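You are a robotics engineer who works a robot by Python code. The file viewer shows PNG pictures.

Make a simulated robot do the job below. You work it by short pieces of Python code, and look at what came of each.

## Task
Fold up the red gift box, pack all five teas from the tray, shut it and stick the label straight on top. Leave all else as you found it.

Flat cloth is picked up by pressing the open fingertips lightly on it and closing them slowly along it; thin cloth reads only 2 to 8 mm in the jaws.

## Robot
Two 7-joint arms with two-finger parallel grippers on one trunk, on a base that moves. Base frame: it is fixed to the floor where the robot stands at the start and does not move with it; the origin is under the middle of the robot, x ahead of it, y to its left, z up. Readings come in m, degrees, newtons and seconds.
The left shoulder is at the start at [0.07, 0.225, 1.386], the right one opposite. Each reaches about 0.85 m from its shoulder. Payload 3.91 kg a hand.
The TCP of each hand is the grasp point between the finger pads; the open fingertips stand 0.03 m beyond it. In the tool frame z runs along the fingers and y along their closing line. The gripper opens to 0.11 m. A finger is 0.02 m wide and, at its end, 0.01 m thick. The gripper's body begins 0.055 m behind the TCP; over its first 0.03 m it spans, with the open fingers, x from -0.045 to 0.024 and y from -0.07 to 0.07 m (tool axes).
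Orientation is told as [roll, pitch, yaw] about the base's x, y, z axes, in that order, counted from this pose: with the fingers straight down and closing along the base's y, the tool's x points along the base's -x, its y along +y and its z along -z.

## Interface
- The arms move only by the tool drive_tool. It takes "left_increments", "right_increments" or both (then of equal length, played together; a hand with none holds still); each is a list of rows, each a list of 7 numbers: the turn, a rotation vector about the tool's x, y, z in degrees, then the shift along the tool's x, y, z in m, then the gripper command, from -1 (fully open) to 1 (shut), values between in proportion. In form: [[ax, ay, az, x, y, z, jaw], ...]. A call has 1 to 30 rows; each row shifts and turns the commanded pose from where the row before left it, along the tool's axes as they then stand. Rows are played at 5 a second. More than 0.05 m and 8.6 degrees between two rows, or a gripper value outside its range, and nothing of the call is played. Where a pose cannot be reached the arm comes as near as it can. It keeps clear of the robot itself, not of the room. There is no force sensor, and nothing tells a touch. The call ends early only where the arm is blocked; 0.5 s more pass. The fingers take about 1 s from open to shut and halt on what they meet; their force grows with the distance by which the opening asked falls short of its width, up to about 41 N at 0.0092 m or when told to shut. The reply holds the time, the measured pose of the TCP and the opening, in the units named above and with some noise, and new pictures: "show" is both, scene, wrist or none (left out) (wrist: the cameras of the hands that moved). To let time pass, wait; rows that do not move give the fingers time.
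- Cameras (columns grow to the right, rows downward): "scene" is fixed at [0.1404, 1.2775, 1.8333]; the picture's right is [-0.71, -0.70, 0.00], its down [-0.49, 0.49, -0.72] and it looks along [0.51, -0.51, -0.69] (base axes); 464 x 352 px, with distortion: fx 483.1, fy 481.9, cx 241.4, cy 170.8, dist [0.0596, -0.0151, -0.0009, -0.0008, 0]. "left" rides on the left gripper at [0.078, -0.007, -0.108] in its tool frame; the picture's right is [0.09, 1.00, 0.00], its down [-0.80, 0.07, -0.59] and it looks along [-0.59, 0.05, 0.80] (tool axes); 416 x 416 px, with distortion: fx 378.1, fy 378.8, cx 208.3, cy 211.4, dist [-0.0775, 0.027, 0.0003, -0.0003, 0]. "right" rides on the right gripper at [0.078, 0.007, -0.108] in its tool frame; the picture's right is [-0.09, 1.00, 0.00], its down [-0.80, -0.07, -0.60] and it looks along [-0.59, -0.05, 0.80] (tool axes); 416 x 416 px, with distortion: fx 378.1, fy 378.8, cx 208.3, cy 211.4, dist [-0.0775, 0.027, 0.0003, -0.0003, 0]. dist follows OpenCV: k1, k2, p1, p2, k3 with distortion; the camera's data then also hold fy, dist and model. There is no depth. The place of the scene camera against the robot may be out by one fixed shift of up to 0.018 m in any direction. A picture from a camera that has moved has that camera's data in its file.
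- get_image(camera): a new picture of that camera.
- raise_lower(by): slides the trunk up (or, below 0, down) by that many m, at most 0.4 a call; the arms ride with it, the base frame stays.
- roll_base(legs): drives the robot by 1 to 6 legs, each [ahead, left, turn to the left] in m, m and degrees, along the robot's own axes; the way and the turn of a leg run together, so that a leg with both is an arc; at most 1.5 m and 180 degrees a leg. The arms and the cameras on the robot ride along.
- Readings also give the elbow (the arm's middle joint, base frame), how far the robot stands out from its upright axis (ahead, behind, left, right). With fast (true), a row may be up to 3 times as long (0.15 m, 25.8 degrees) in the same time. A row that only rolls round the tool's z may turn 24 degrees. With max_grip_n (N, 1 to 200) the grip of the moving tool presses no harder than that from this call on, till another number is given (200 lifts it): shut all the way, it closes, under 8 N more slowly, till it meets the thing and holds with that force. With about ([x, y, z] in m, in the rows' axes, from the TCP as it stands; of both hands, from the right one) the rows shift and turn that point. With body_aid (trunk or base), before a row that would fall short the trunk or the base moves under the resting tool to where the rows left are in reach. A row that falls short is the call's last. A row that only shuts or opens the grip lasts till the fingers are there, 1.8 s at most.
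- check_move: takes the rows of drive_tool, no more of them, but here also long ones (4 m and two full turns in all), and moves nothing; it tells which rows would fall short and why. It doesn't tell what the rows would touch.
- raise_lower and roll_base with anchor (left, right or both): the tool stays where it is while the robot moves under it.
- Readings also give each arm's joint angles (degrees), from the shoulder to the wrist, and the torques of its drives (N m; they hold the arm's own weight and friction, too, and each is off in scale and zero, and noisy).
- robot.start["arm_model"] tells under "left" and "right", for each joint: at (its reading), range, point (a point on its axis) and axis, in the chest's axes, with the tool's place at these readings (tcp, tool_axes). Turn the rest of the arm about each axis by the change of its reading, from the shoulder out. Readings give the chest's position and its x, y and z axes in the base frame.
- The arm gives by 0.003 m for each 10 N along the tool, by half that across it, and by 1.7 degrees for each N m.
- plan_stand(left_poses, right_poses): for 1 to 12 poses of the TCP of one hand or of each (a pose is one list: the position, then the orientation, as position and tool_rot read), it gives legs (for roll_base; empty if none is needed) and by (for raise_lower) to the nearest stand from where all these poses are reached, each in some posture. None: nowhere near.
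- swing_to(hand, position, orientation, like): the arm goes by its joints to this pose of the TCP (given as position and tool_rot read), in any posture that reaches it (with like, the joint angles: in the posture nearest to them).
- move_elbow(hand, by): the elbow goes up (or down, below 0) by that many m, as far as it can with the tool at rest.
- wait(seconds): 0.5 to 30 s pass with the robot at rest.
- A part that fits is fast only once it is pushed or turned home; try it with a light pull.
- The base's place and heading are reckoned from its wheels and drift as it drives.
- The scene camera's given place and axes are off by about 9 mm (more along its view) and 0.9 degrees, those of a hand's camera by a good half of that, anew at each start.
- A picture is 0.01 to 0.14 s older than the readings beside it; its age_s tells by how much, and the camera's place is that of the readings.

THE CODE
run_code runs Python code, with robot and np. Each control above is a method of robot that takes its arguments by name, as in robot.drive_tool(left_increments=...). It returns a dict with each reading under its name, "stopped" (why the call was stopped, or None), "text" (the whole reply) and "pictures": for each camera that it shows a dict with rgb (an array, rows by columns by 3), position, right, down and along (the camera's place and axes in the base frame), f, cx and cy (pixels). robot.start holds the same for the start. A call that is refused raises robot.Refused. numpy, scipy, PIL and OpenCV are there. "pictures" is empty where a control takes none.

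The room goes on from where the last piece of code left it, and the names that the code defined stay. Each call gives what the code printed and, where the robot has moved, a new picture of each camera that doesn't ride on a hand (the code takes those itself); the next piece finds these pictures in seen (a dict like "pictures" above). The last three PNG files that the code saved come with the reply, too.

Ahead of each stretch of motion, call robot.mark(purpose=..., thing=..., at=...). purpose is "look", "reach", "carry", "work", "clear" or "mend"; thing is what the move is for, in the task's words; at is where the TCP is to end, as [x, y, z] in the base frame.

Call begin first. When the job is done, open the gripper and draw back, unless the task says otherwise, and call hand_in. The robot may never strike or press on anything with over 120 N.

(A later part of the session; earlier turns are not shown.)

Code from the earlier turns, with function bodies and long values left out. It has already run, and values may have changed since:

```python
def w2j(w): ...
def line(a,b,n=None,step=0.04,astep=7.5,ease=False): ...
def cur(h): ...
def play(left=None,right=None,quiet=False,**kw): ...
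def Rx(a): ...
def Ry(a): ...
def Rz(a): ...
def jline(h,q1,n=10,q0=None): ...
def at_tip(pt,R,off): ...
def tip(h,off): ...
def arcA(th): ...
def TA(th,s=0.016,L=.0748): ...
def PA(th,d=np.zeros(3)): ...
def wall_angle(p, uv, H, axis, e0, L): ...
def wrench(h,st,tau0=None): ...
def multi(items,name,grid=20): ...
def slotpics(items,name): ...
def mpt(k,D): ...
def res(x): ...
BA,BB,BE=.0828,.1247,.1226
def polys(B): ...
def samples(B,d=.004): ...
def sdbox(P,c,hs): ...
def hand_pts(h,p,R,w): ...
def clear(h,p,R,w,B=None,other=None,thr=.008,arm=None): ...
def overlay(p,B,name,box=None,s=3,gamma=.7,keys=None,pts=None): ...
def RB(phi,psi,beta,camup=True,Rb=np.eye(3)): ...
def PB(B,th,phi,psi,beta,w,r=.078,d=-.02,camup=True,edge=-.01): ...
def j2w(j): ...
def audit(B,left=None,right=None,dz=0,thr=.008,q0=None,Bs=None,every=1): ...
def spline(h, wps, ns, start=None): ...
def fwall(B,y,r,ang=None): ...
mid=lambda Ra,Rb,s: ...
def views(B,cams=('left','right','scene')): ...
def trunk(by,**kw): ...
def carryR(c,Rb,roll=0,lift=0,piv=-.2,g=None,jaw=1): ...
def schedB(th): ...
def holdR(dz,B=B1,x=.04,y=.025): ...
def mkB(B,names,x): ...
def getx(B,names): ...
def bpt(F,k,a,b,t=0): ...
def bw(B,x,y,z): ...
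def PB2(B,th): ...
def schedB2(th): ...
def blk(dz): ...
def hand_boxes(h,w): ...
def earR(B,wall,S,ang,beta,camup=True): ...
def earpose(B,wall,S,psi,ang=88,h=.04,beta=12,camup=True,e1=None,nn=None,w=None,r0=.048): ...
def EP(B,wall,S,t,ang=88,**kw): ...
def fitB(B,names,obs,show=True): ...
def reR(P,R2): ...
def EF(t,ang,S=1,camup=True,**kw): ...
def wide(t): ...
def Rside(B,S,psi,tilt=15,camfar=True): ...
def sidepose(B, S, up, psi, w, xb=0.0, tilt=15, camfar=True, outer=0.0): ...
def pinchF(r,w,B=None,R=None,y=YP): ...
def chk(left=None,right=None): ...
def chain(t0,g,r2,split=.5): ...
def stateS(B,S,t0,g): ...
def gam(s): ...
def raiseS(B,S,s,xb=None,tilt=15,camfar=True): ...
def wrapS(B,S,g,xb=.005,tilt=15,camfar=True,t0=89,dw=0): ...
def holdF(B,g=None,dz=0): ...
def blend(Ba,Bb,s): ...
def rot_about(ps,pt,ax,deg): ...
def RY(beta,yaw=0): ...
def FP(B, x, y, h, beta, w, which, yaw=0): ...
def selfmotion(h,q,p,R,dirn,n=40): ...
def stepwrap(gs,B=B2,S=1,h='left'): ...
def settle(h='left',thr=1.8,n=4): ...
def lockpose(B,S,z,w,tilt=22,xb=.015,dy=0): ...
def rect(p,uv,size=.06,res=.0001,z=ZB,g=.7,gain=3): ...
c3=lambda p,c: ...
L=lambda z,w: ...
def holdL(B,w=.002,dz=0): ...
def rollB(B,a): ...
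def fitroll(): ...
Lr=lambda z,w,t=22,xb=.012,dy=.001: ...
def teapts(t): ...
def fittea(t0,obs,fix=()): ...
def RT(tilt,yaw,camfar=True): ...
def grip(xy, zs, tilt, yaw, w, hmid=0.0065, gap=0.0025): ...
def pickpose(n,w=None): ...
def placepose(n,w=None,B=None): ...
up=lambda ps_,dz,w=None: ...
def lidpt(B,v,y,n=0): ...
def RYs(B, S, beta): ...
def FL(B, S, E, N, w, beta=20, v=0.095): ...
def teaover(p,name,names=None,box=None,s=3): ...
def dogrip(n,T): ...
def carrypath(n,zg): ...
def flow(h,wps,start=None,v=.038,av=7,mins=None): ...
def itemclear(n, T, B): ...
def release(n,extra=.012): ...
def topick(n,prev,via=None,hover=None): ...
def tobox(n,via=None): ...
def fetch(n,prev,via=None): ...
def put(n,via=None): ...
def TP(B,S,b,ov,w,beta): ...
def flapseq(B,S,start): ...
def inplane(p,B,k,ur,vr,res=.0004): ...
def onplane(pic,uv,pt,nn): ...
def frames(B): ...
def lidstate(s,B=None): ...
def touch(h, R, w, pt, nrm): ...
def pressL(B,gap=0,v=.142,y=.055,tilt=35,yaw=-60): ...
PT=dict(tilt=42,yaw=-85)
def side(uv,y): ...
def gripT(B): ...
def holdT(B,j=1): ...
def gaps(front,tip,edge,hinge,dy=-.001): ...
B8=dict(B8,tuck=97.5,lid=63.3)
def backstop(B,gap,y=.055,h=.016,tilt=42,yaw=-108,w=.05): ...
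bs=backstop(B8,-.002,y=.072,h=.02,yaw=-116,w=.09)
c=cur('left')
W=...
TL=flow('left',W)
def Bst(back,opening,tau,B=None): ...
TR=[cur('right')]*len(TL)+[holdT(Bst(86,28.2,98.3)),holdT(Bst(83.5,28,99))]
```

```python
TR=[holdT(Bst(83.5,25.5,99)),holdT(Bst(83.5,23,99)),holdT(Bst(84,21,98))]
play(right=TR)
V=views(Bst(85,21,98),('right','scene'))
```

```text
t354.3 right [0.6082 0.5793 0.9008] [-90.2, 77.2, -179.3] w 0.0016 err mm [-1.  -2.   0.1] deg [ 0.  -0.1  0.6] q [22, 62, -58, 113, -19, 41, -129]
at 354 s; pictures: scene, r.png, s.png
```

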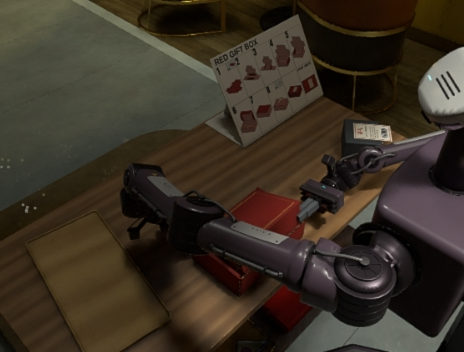

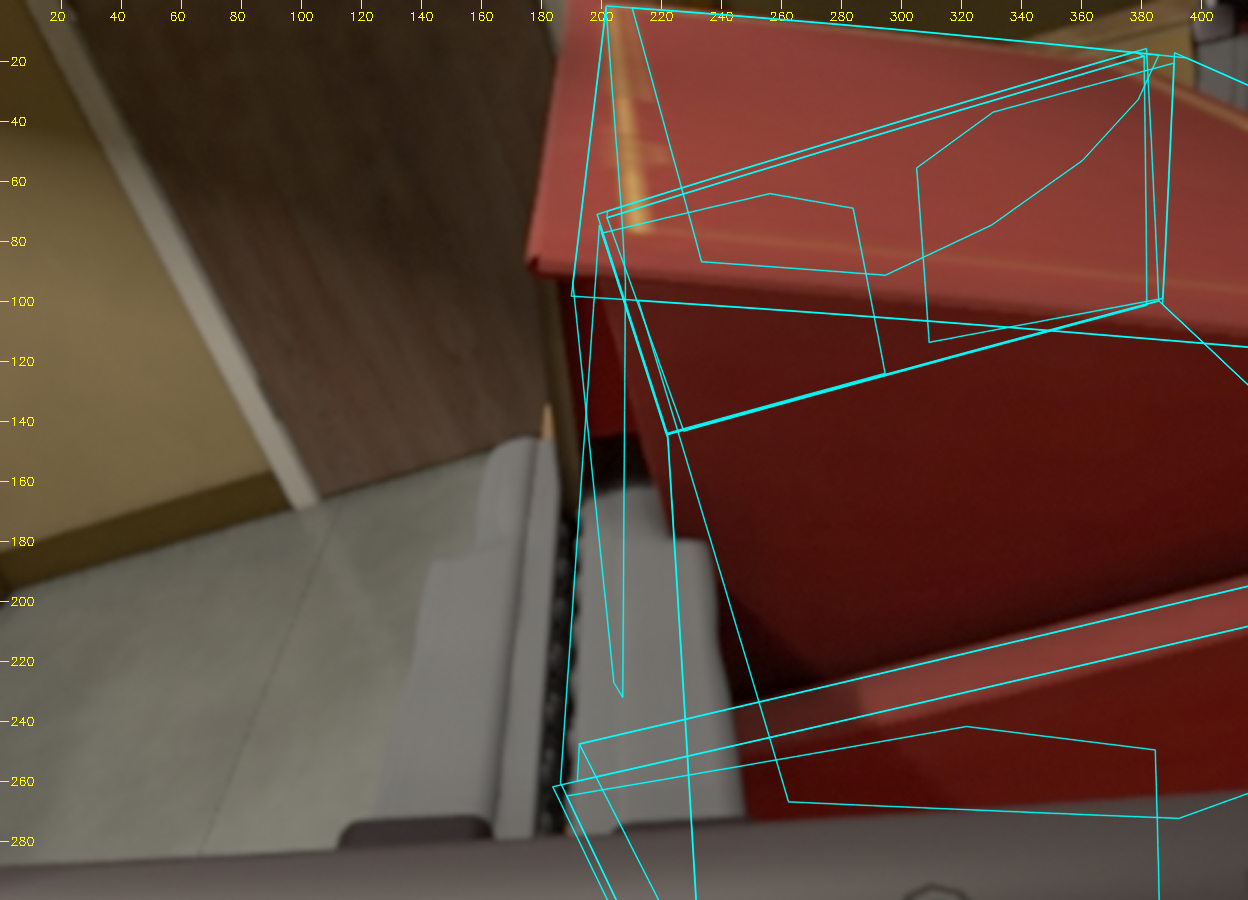

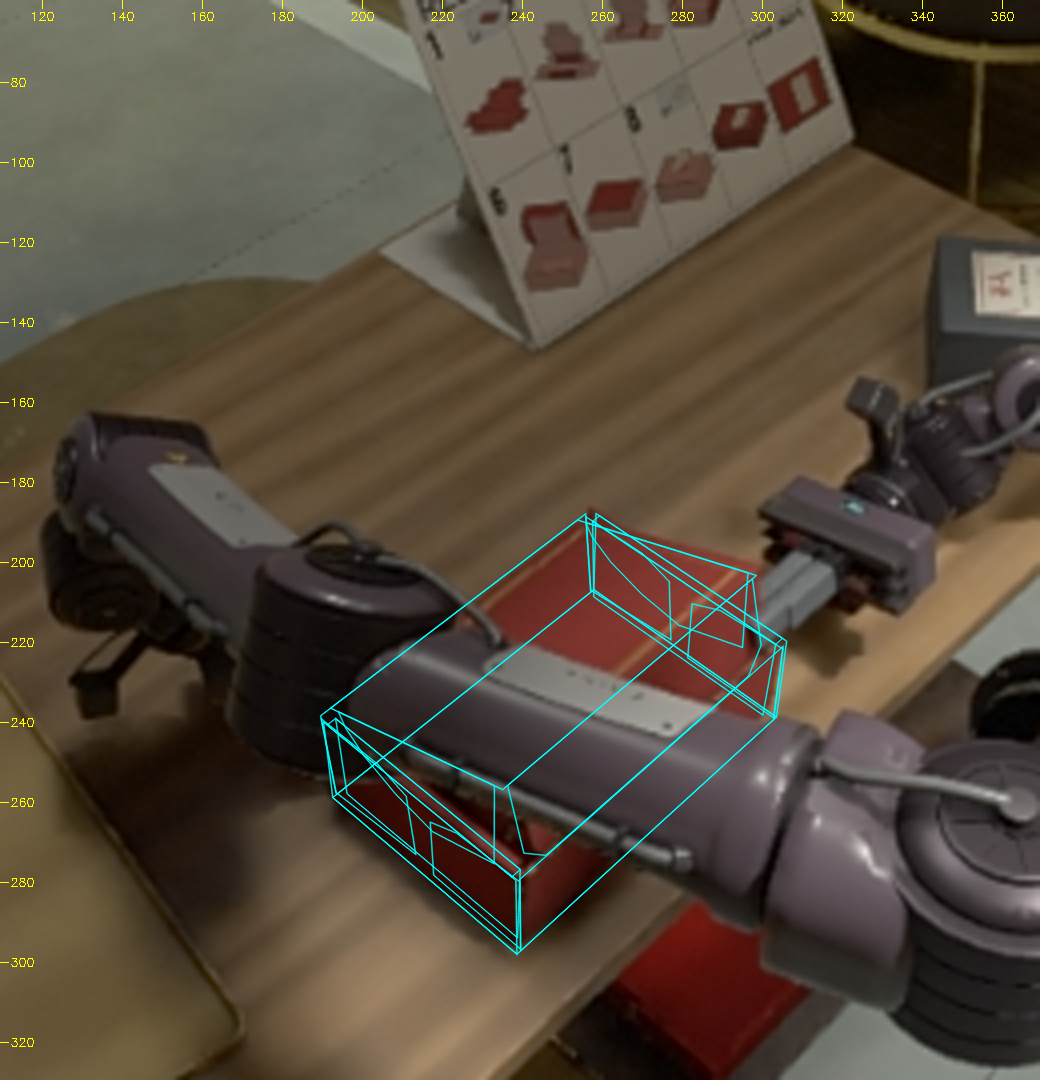

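```python
Be=Bst(86,19.6,95.5)
p0=pressL(Be,.007,**PT);c=cur('left')
W=[(c[0]+[.012,.012,.03],c[1],c[2]),(np.array([.785,.82,.945]),mid(c[1],p0[1],.4),w2j(.04)),(p0[0]+[.035,.025,.02],p0[1],p0[2]),p0]
TL=flow('left',W,mins=[1,1,1,2]);TR=[holdT(Bst(85,20.2,97)),holdT(Be)]
print(len(TL));audit(Be,left=TL,thr=.008)
if chk(TL,TR):
    play(left=TL,right=TR)
    V=views(Be)
```

```text
10
0 left e0.000  [(6, 'f-', 'back'), (8, 'f-2', 'back')]
1 left e0.000  [(5, 'f-', 'back'), (5, 'f-', 'lid')]
9 left e0.000  [(7, 'f-', 'lid')]
every row is in reach
t357.3 left [0.6445 0.77   0.9624] [-0.1, -41.5, -84.6] w 0.0042 err mm [0.7 0.2 0.8] deg [0.5 0.1 0.3] q [85, 75, -86, 125, -54, 21, 61]
t357.3 right [0.6038 0.581  0.8971] [-90.1, 76.5, -179.6] w 0.0016 err mm [-0.7 -0.3 -0.3] deg [ 0.  -0.5  0.2] q [22, 62, -59, 113, -18, 41, -129]
at 357 s; pictures: scene, l.png, r.png, s.png
```

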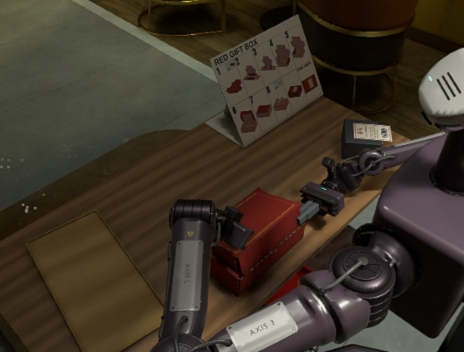

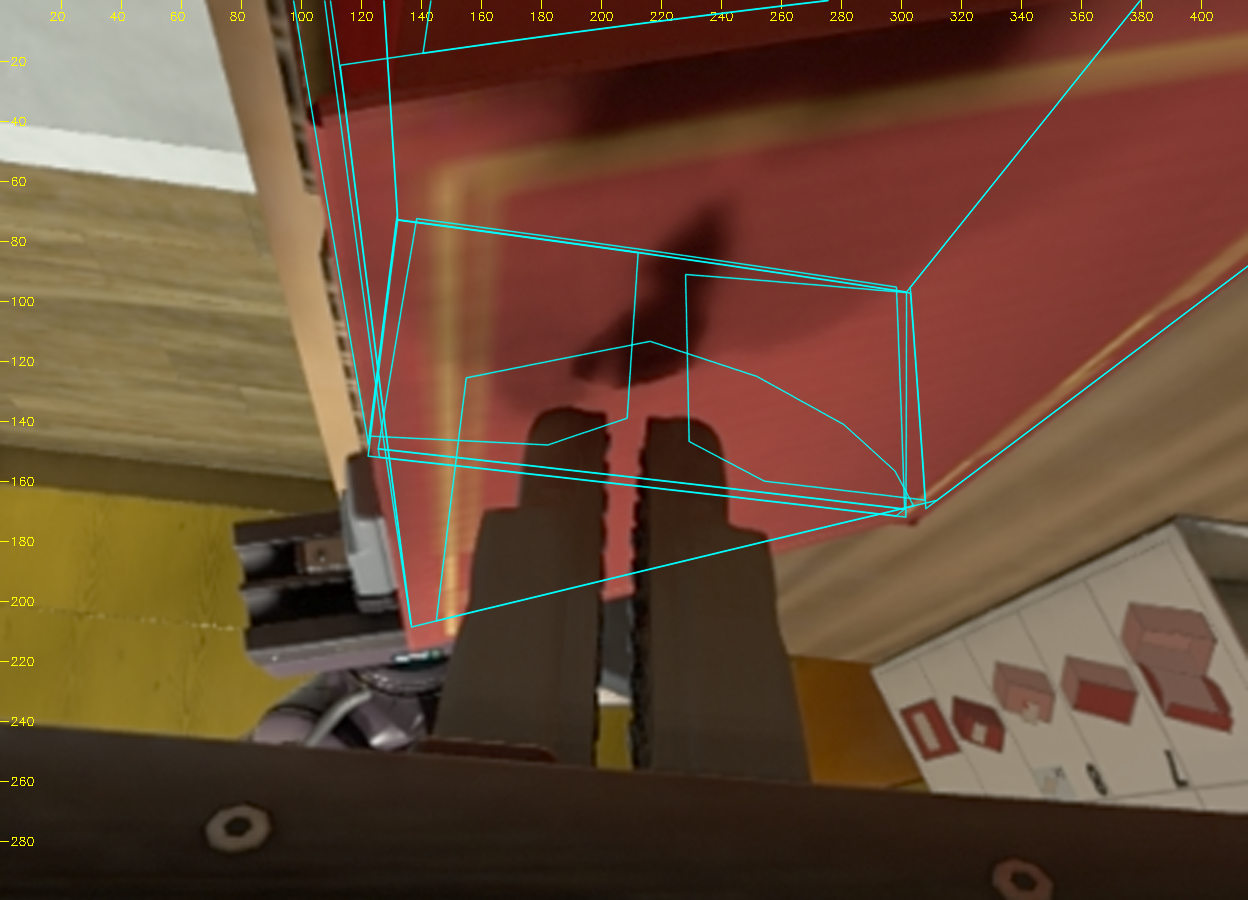

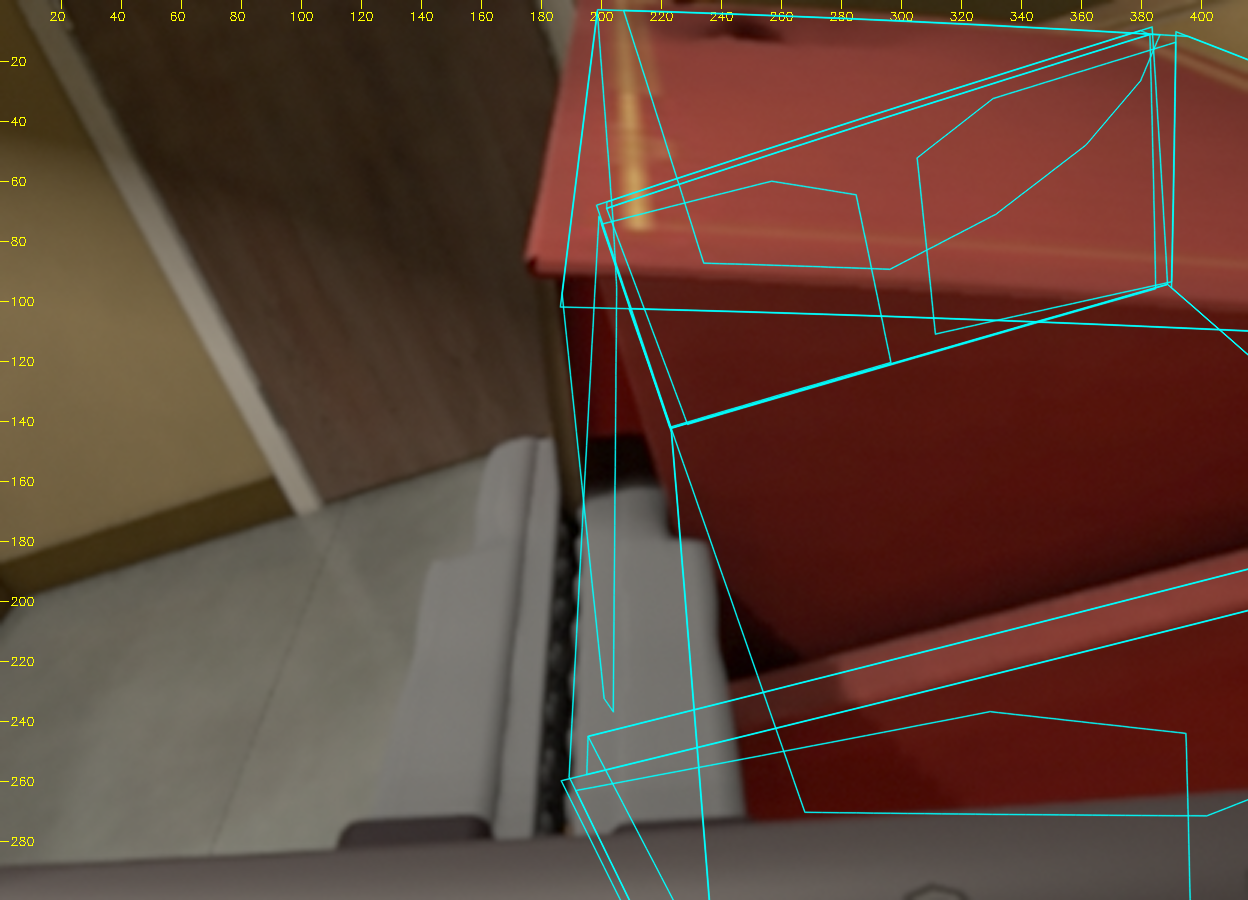

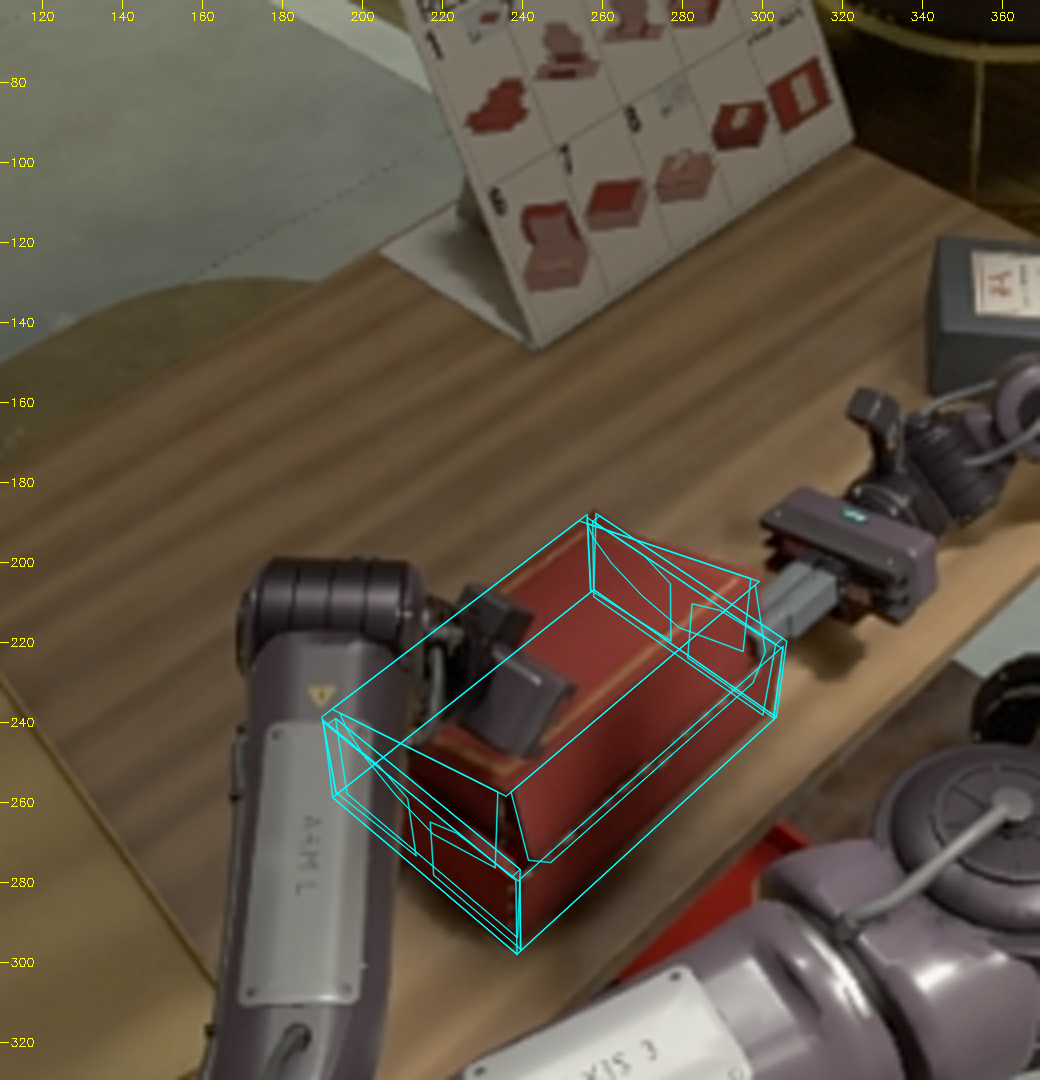

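```python
import inspect
V=views(Be)
```

```text
at 357 s; pictures: l.png, r.png, s.png
```

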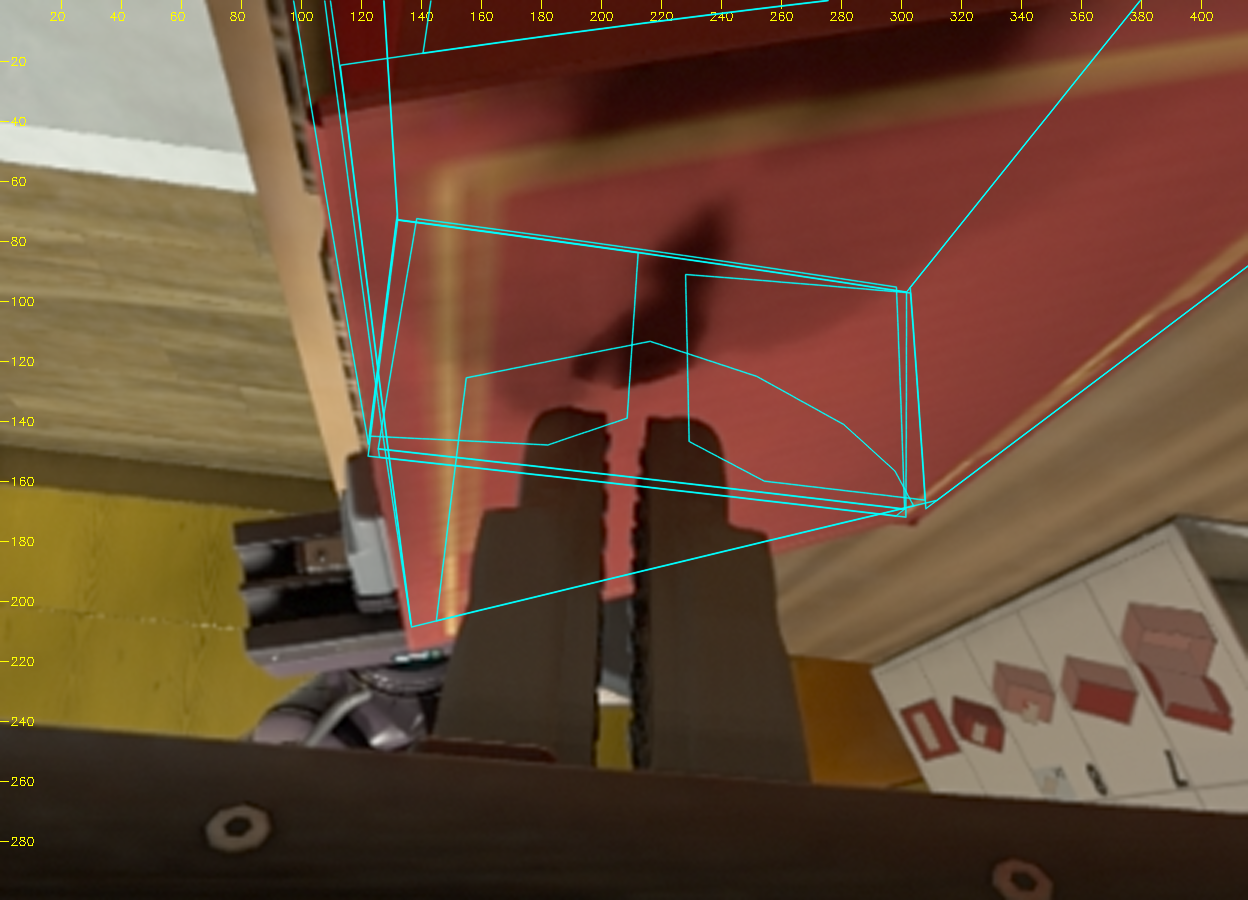

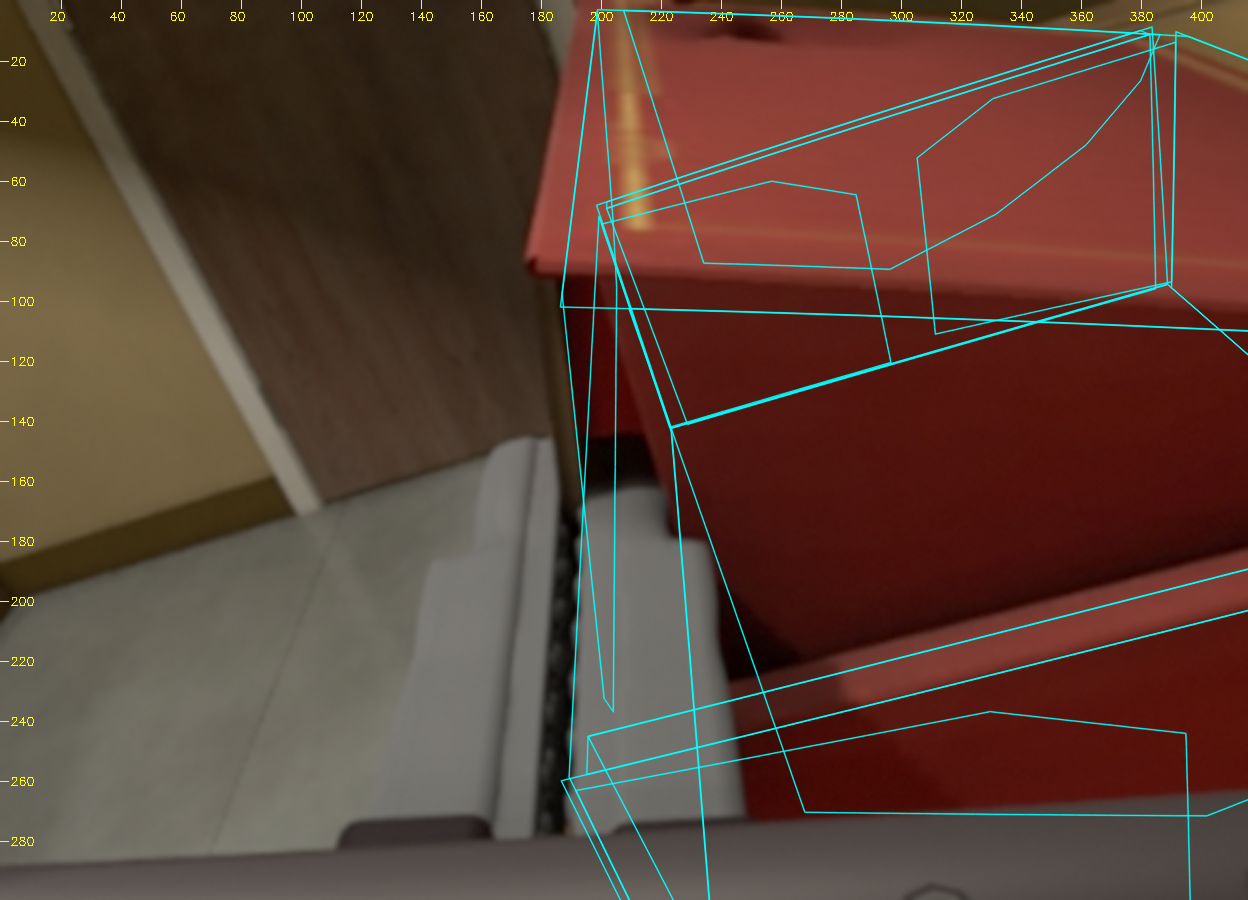

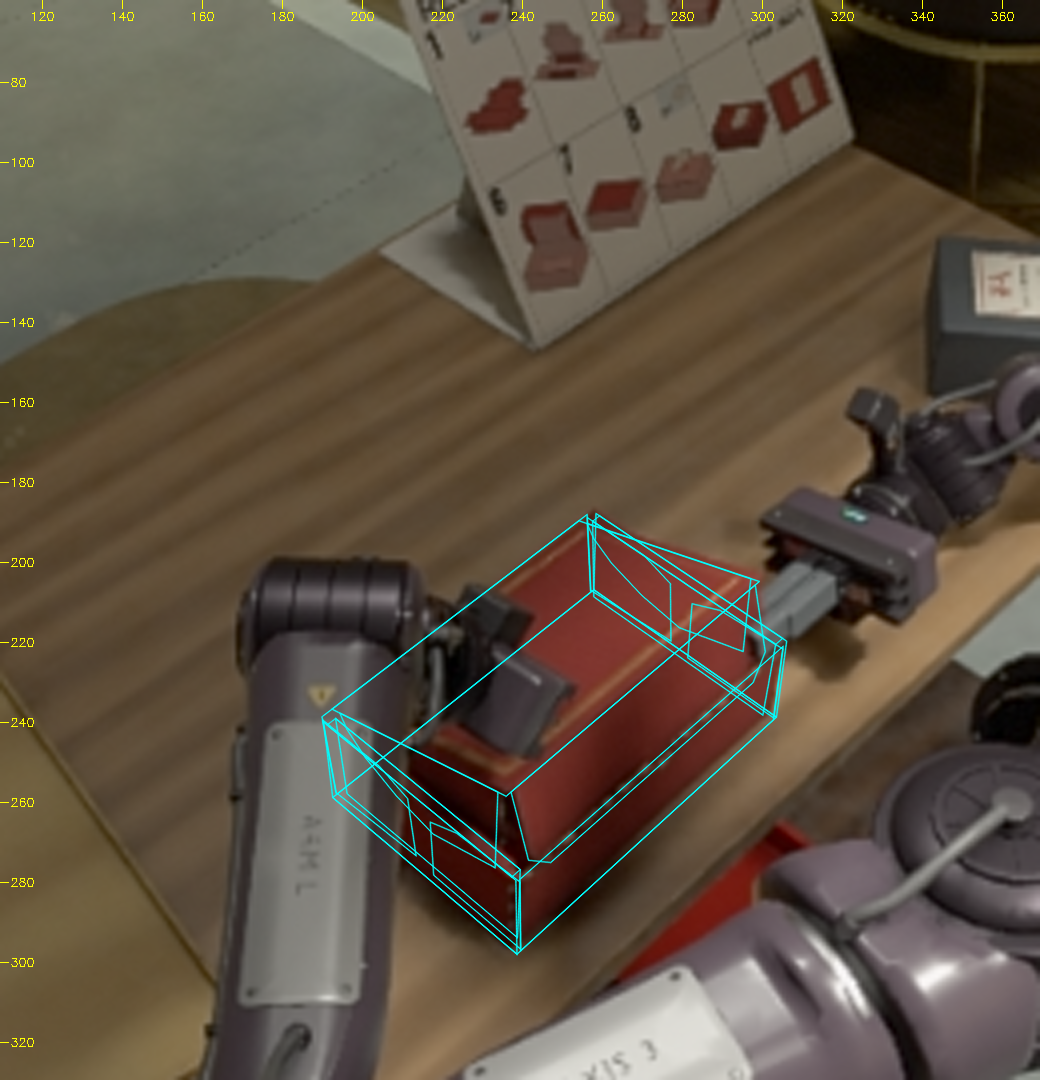

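```python
L1=pressL(Be,.002,**PT)
robot.mark(purpose='work',thing='red gift box lid',at=L1[0].tolist())
play(left=line('left',L1,2) if False else flow('left',[L1],mins=[2]))
p,R,j=cur('right')
out=(p+R[:,1]*(-.0035)+np.array([0,-.05,.004]),R,w2j(.012))
robot.mark(purpose='clear',thing='red gift box tuck flap',at=out[0].tolist())
play(right=[(p,R,w2j(.0065))])
V=views(Be)
```

```text
t358.0 left [0.6424 0.7714 0.9575] [-0.1, -41.6, -84.7] w 0.0042 err mm [0.3 1.6 0.6] deg [0.4 0.1 0.2] q [86, 75, -89, 125, -53, 21, 60]
t358.8 right [0.6023 0.5819 0.8965] [-89.1, 76.0, -178.7] w 0.0073 err mm [-2.2  0.6 -0.9] deg [-0.2 -0.   0.1] q [22, 62, -59, 113, -19, 41, -129]
at 359 s; pictures: scene, l.png, r.png, s.png
```

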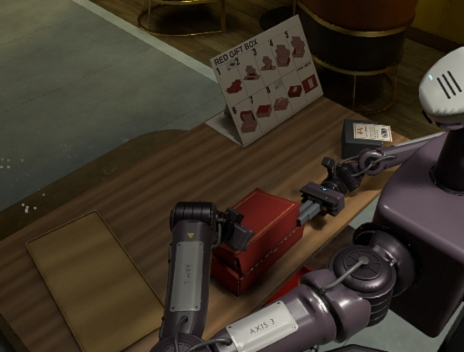

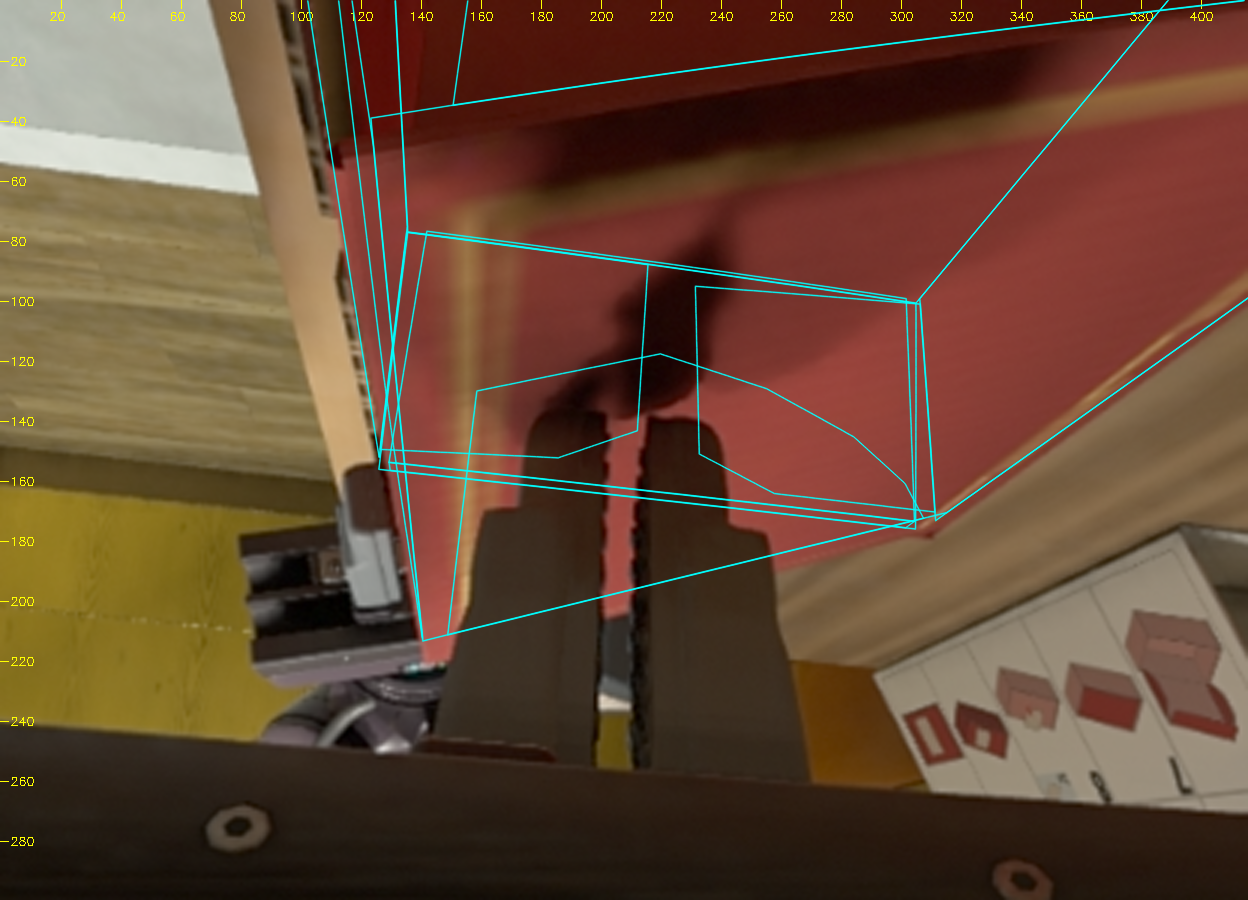

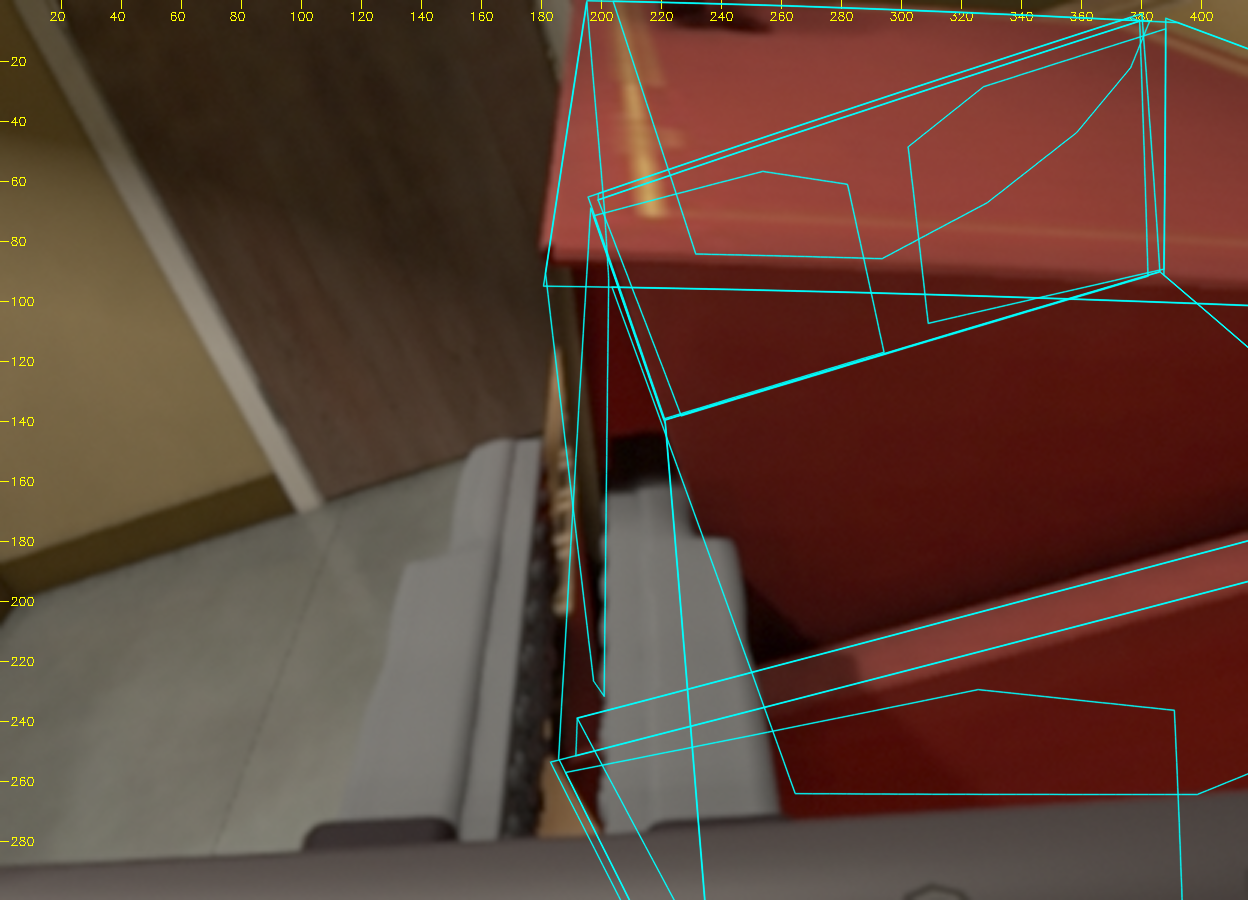

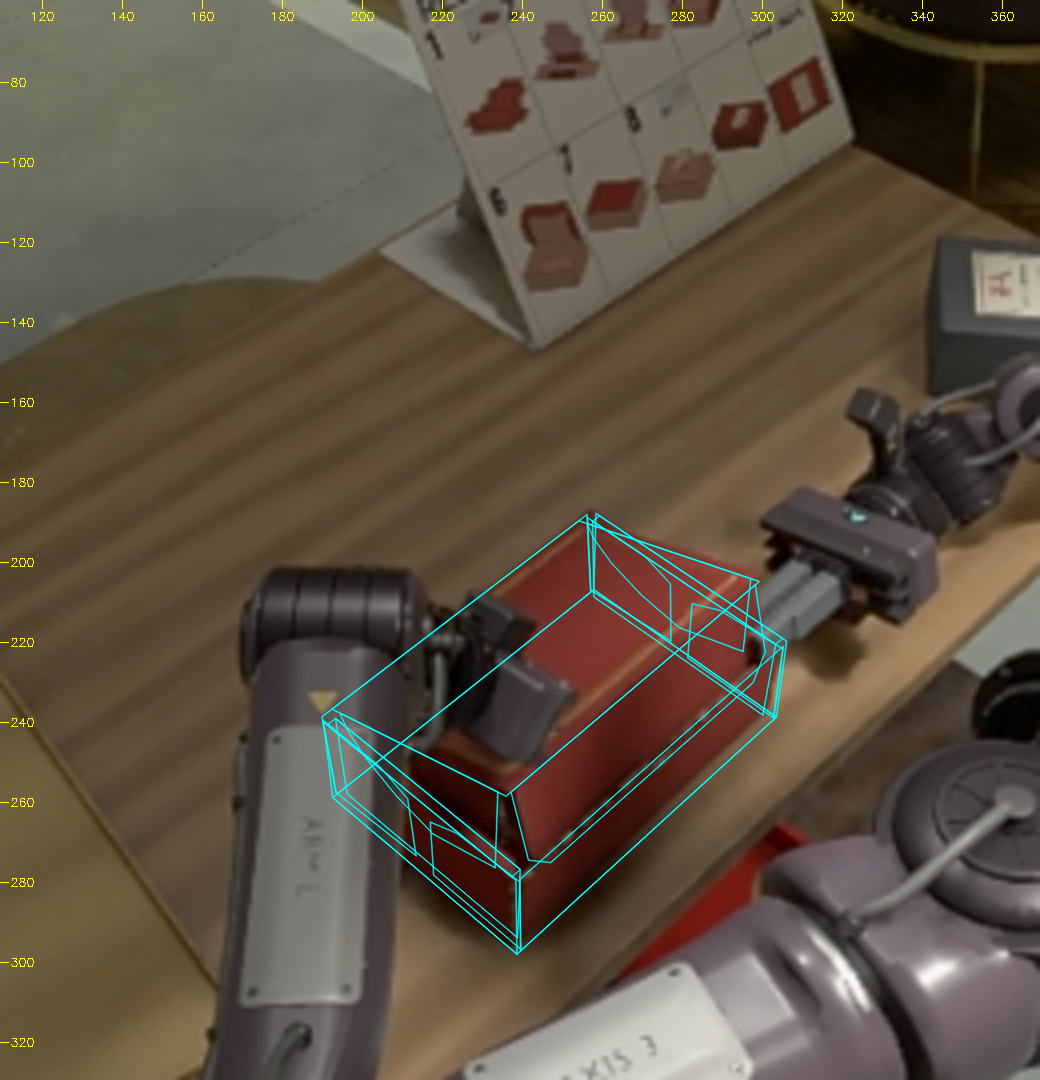

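```python
p,R,j=cur('right')
T=[(p+np.array([-.0005,-.006,0]),R,j),(p+np.array([-.001,-.016,0.0005]),R,j),(p+np.array([-.001,-.032,.002]),R,j),(p+np.array([-.001,-.05,.005]),R,j),(p+np.array([-.001,-.06,.007]),R,j)]
robot.mark(purpose='clear',thing='red gift box tuck flap',at=T[-1][0].tolist())
play(right=T)
V=views(Be)
```

```text
t360.4 right [0.6023 0.5219 0.9046] [-88.9, 75.9, -178.4] w 0.0073 err mm [-1.2  0.6  0.2] deg [-0.3  0.1  0.2] q [19, 71, -56, 113, -16, 49, -127]
at 360 s; pictures: scene, l.png, r.png, s.png
```

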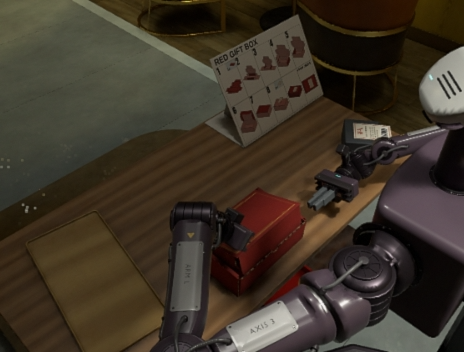

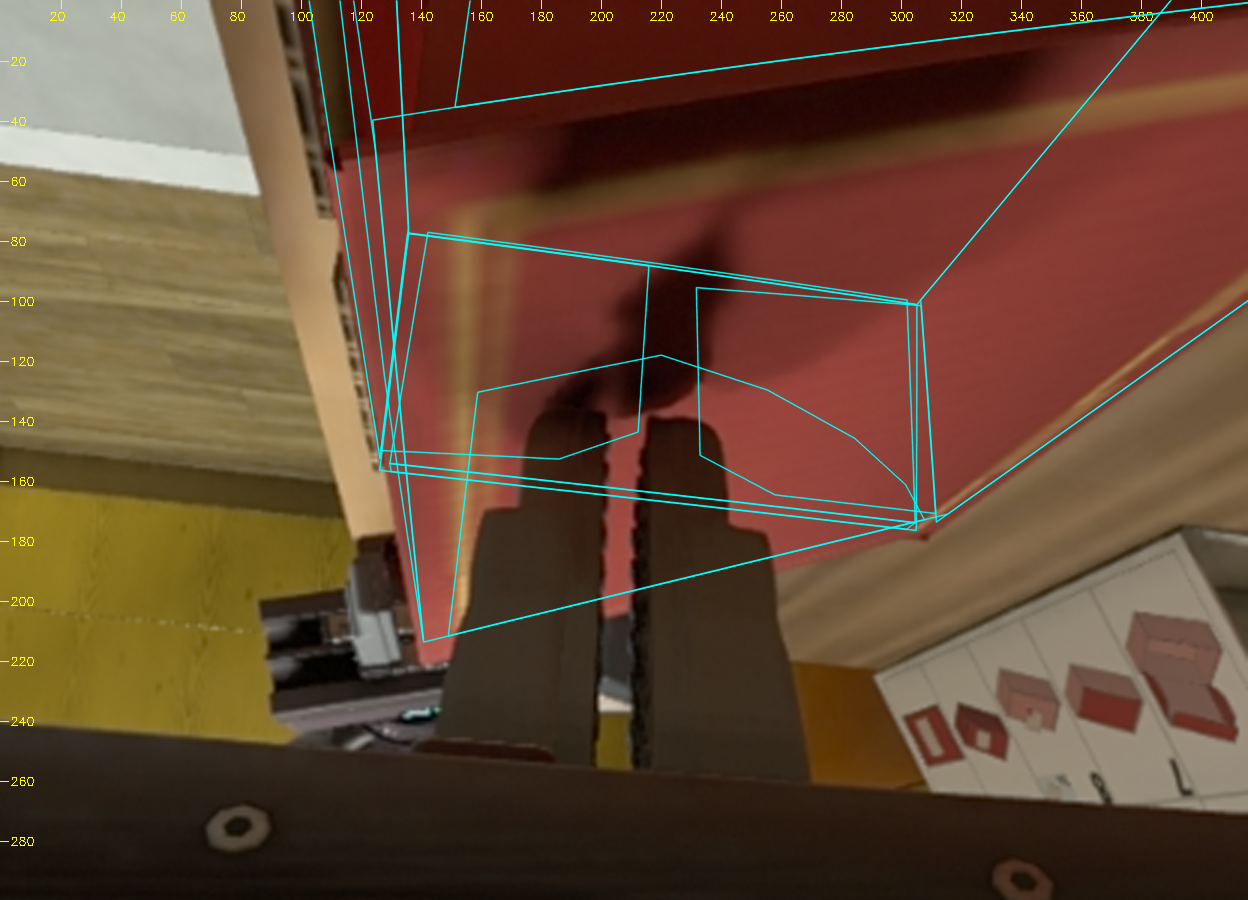

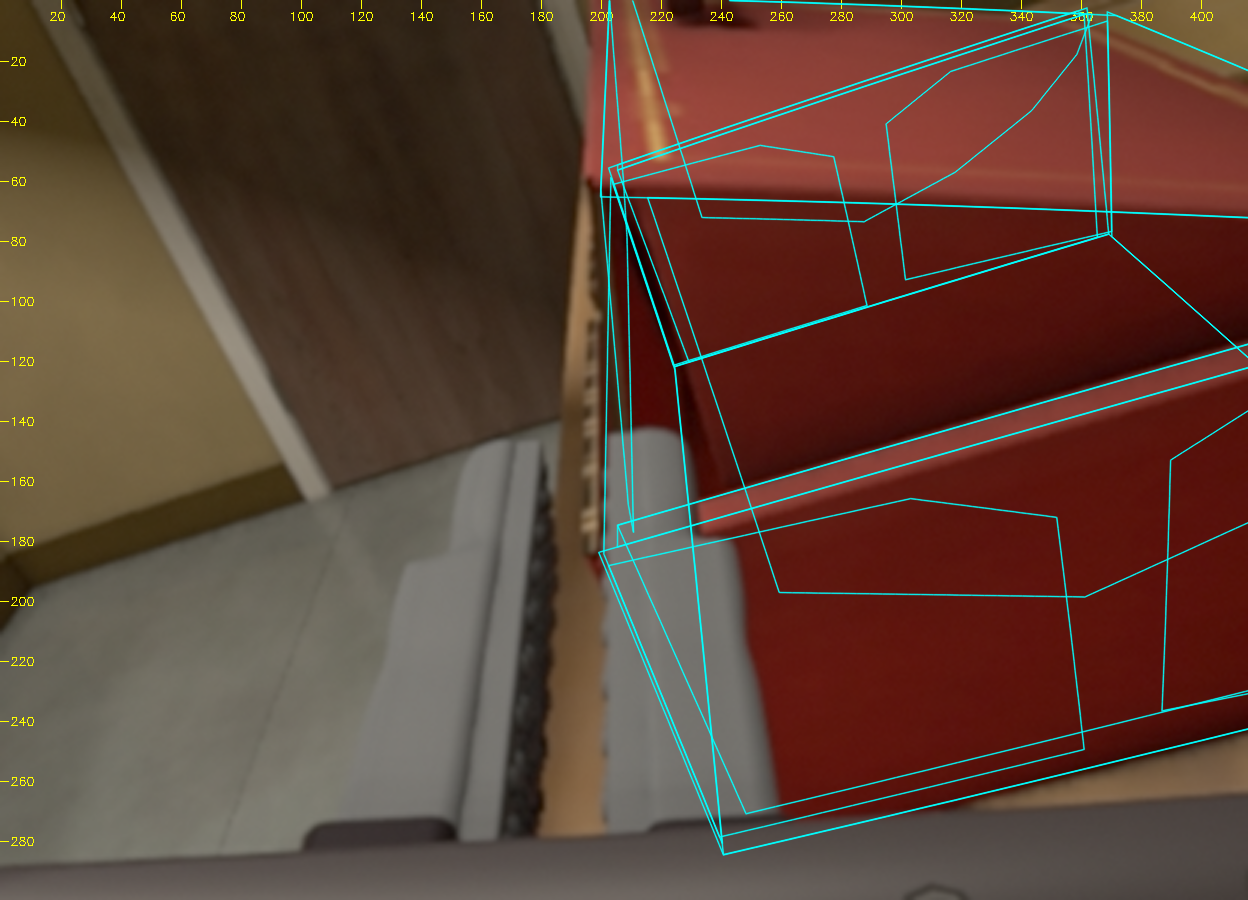

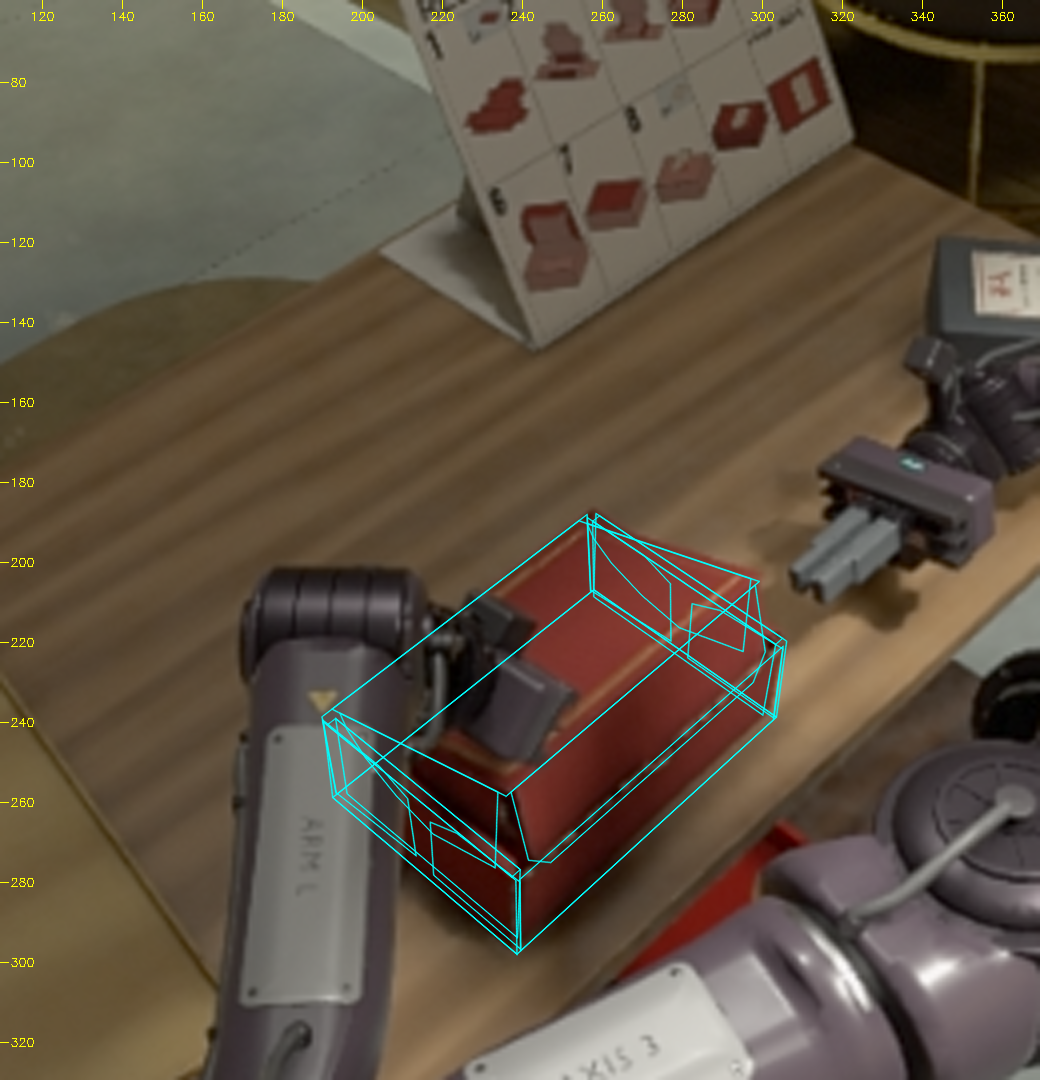

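```python
ops=[17.5,15,12.5,10,8]
Bs=[Bst(87,o,94) for o in ops]
T=[pressL(B,.001,**PT) for B in Bs]
for t in T: print(t[0].round(4))
print(audit(Be,left=T,Bs=Bs,thr=.004))
chk(left=T)
```

```text
[0.6387 0.7698 0.9511]
[0.6369 0.7698 0.9452]
[0.6354 0.7698 0.9392]
[0.6341 0.7698 0.9331]
[0.6332 0.7698 0.9282]
0 left e0.000  [(1, 'f-', 'lid')]
1 left e0.000  [(1, 'f-', 'lid')]
2 left e0.000  [(1, 'f-', 'lid'), (4, 'f+', 'lid')]
3 left e0.000  [(1, 'f-', 'lid'), (3, 'f+', 'lid')]
4 left e0.000  [(1, 'f-', 'lid'), (3, 'f+', 'lid')]
{'left': array([ 76.82791496,  75.81474566, -85.46651239, 124.49718788,
       -50.97714063,  18.18783811,  55.77675787])}
every row is in reach
at 360 s; pictures: scene
```

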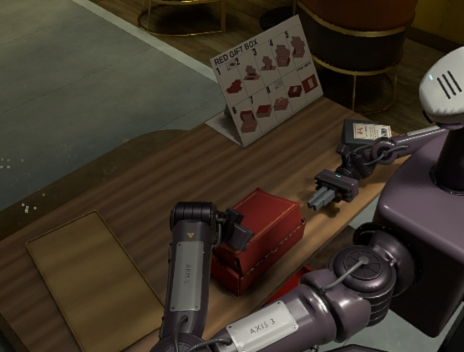

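```python
robot.mark(purpose='work',thing='red gift box lid',at=T[-1][0].tolist())
play(left=T)
Bf=Bs[-1];V=views(Bf)
```

```text
t361.7 left [0.6339 0.7708 0.9311] [0.0, -41.6, -84.6] w 0.0037 err mm [0.7 1.  2.9] deg [0.4 0.  0.4] q [82, 76, -91, 126, -50, 18, 58]
at 362 s; pictures: scene, l.png, r.png, s.png
```

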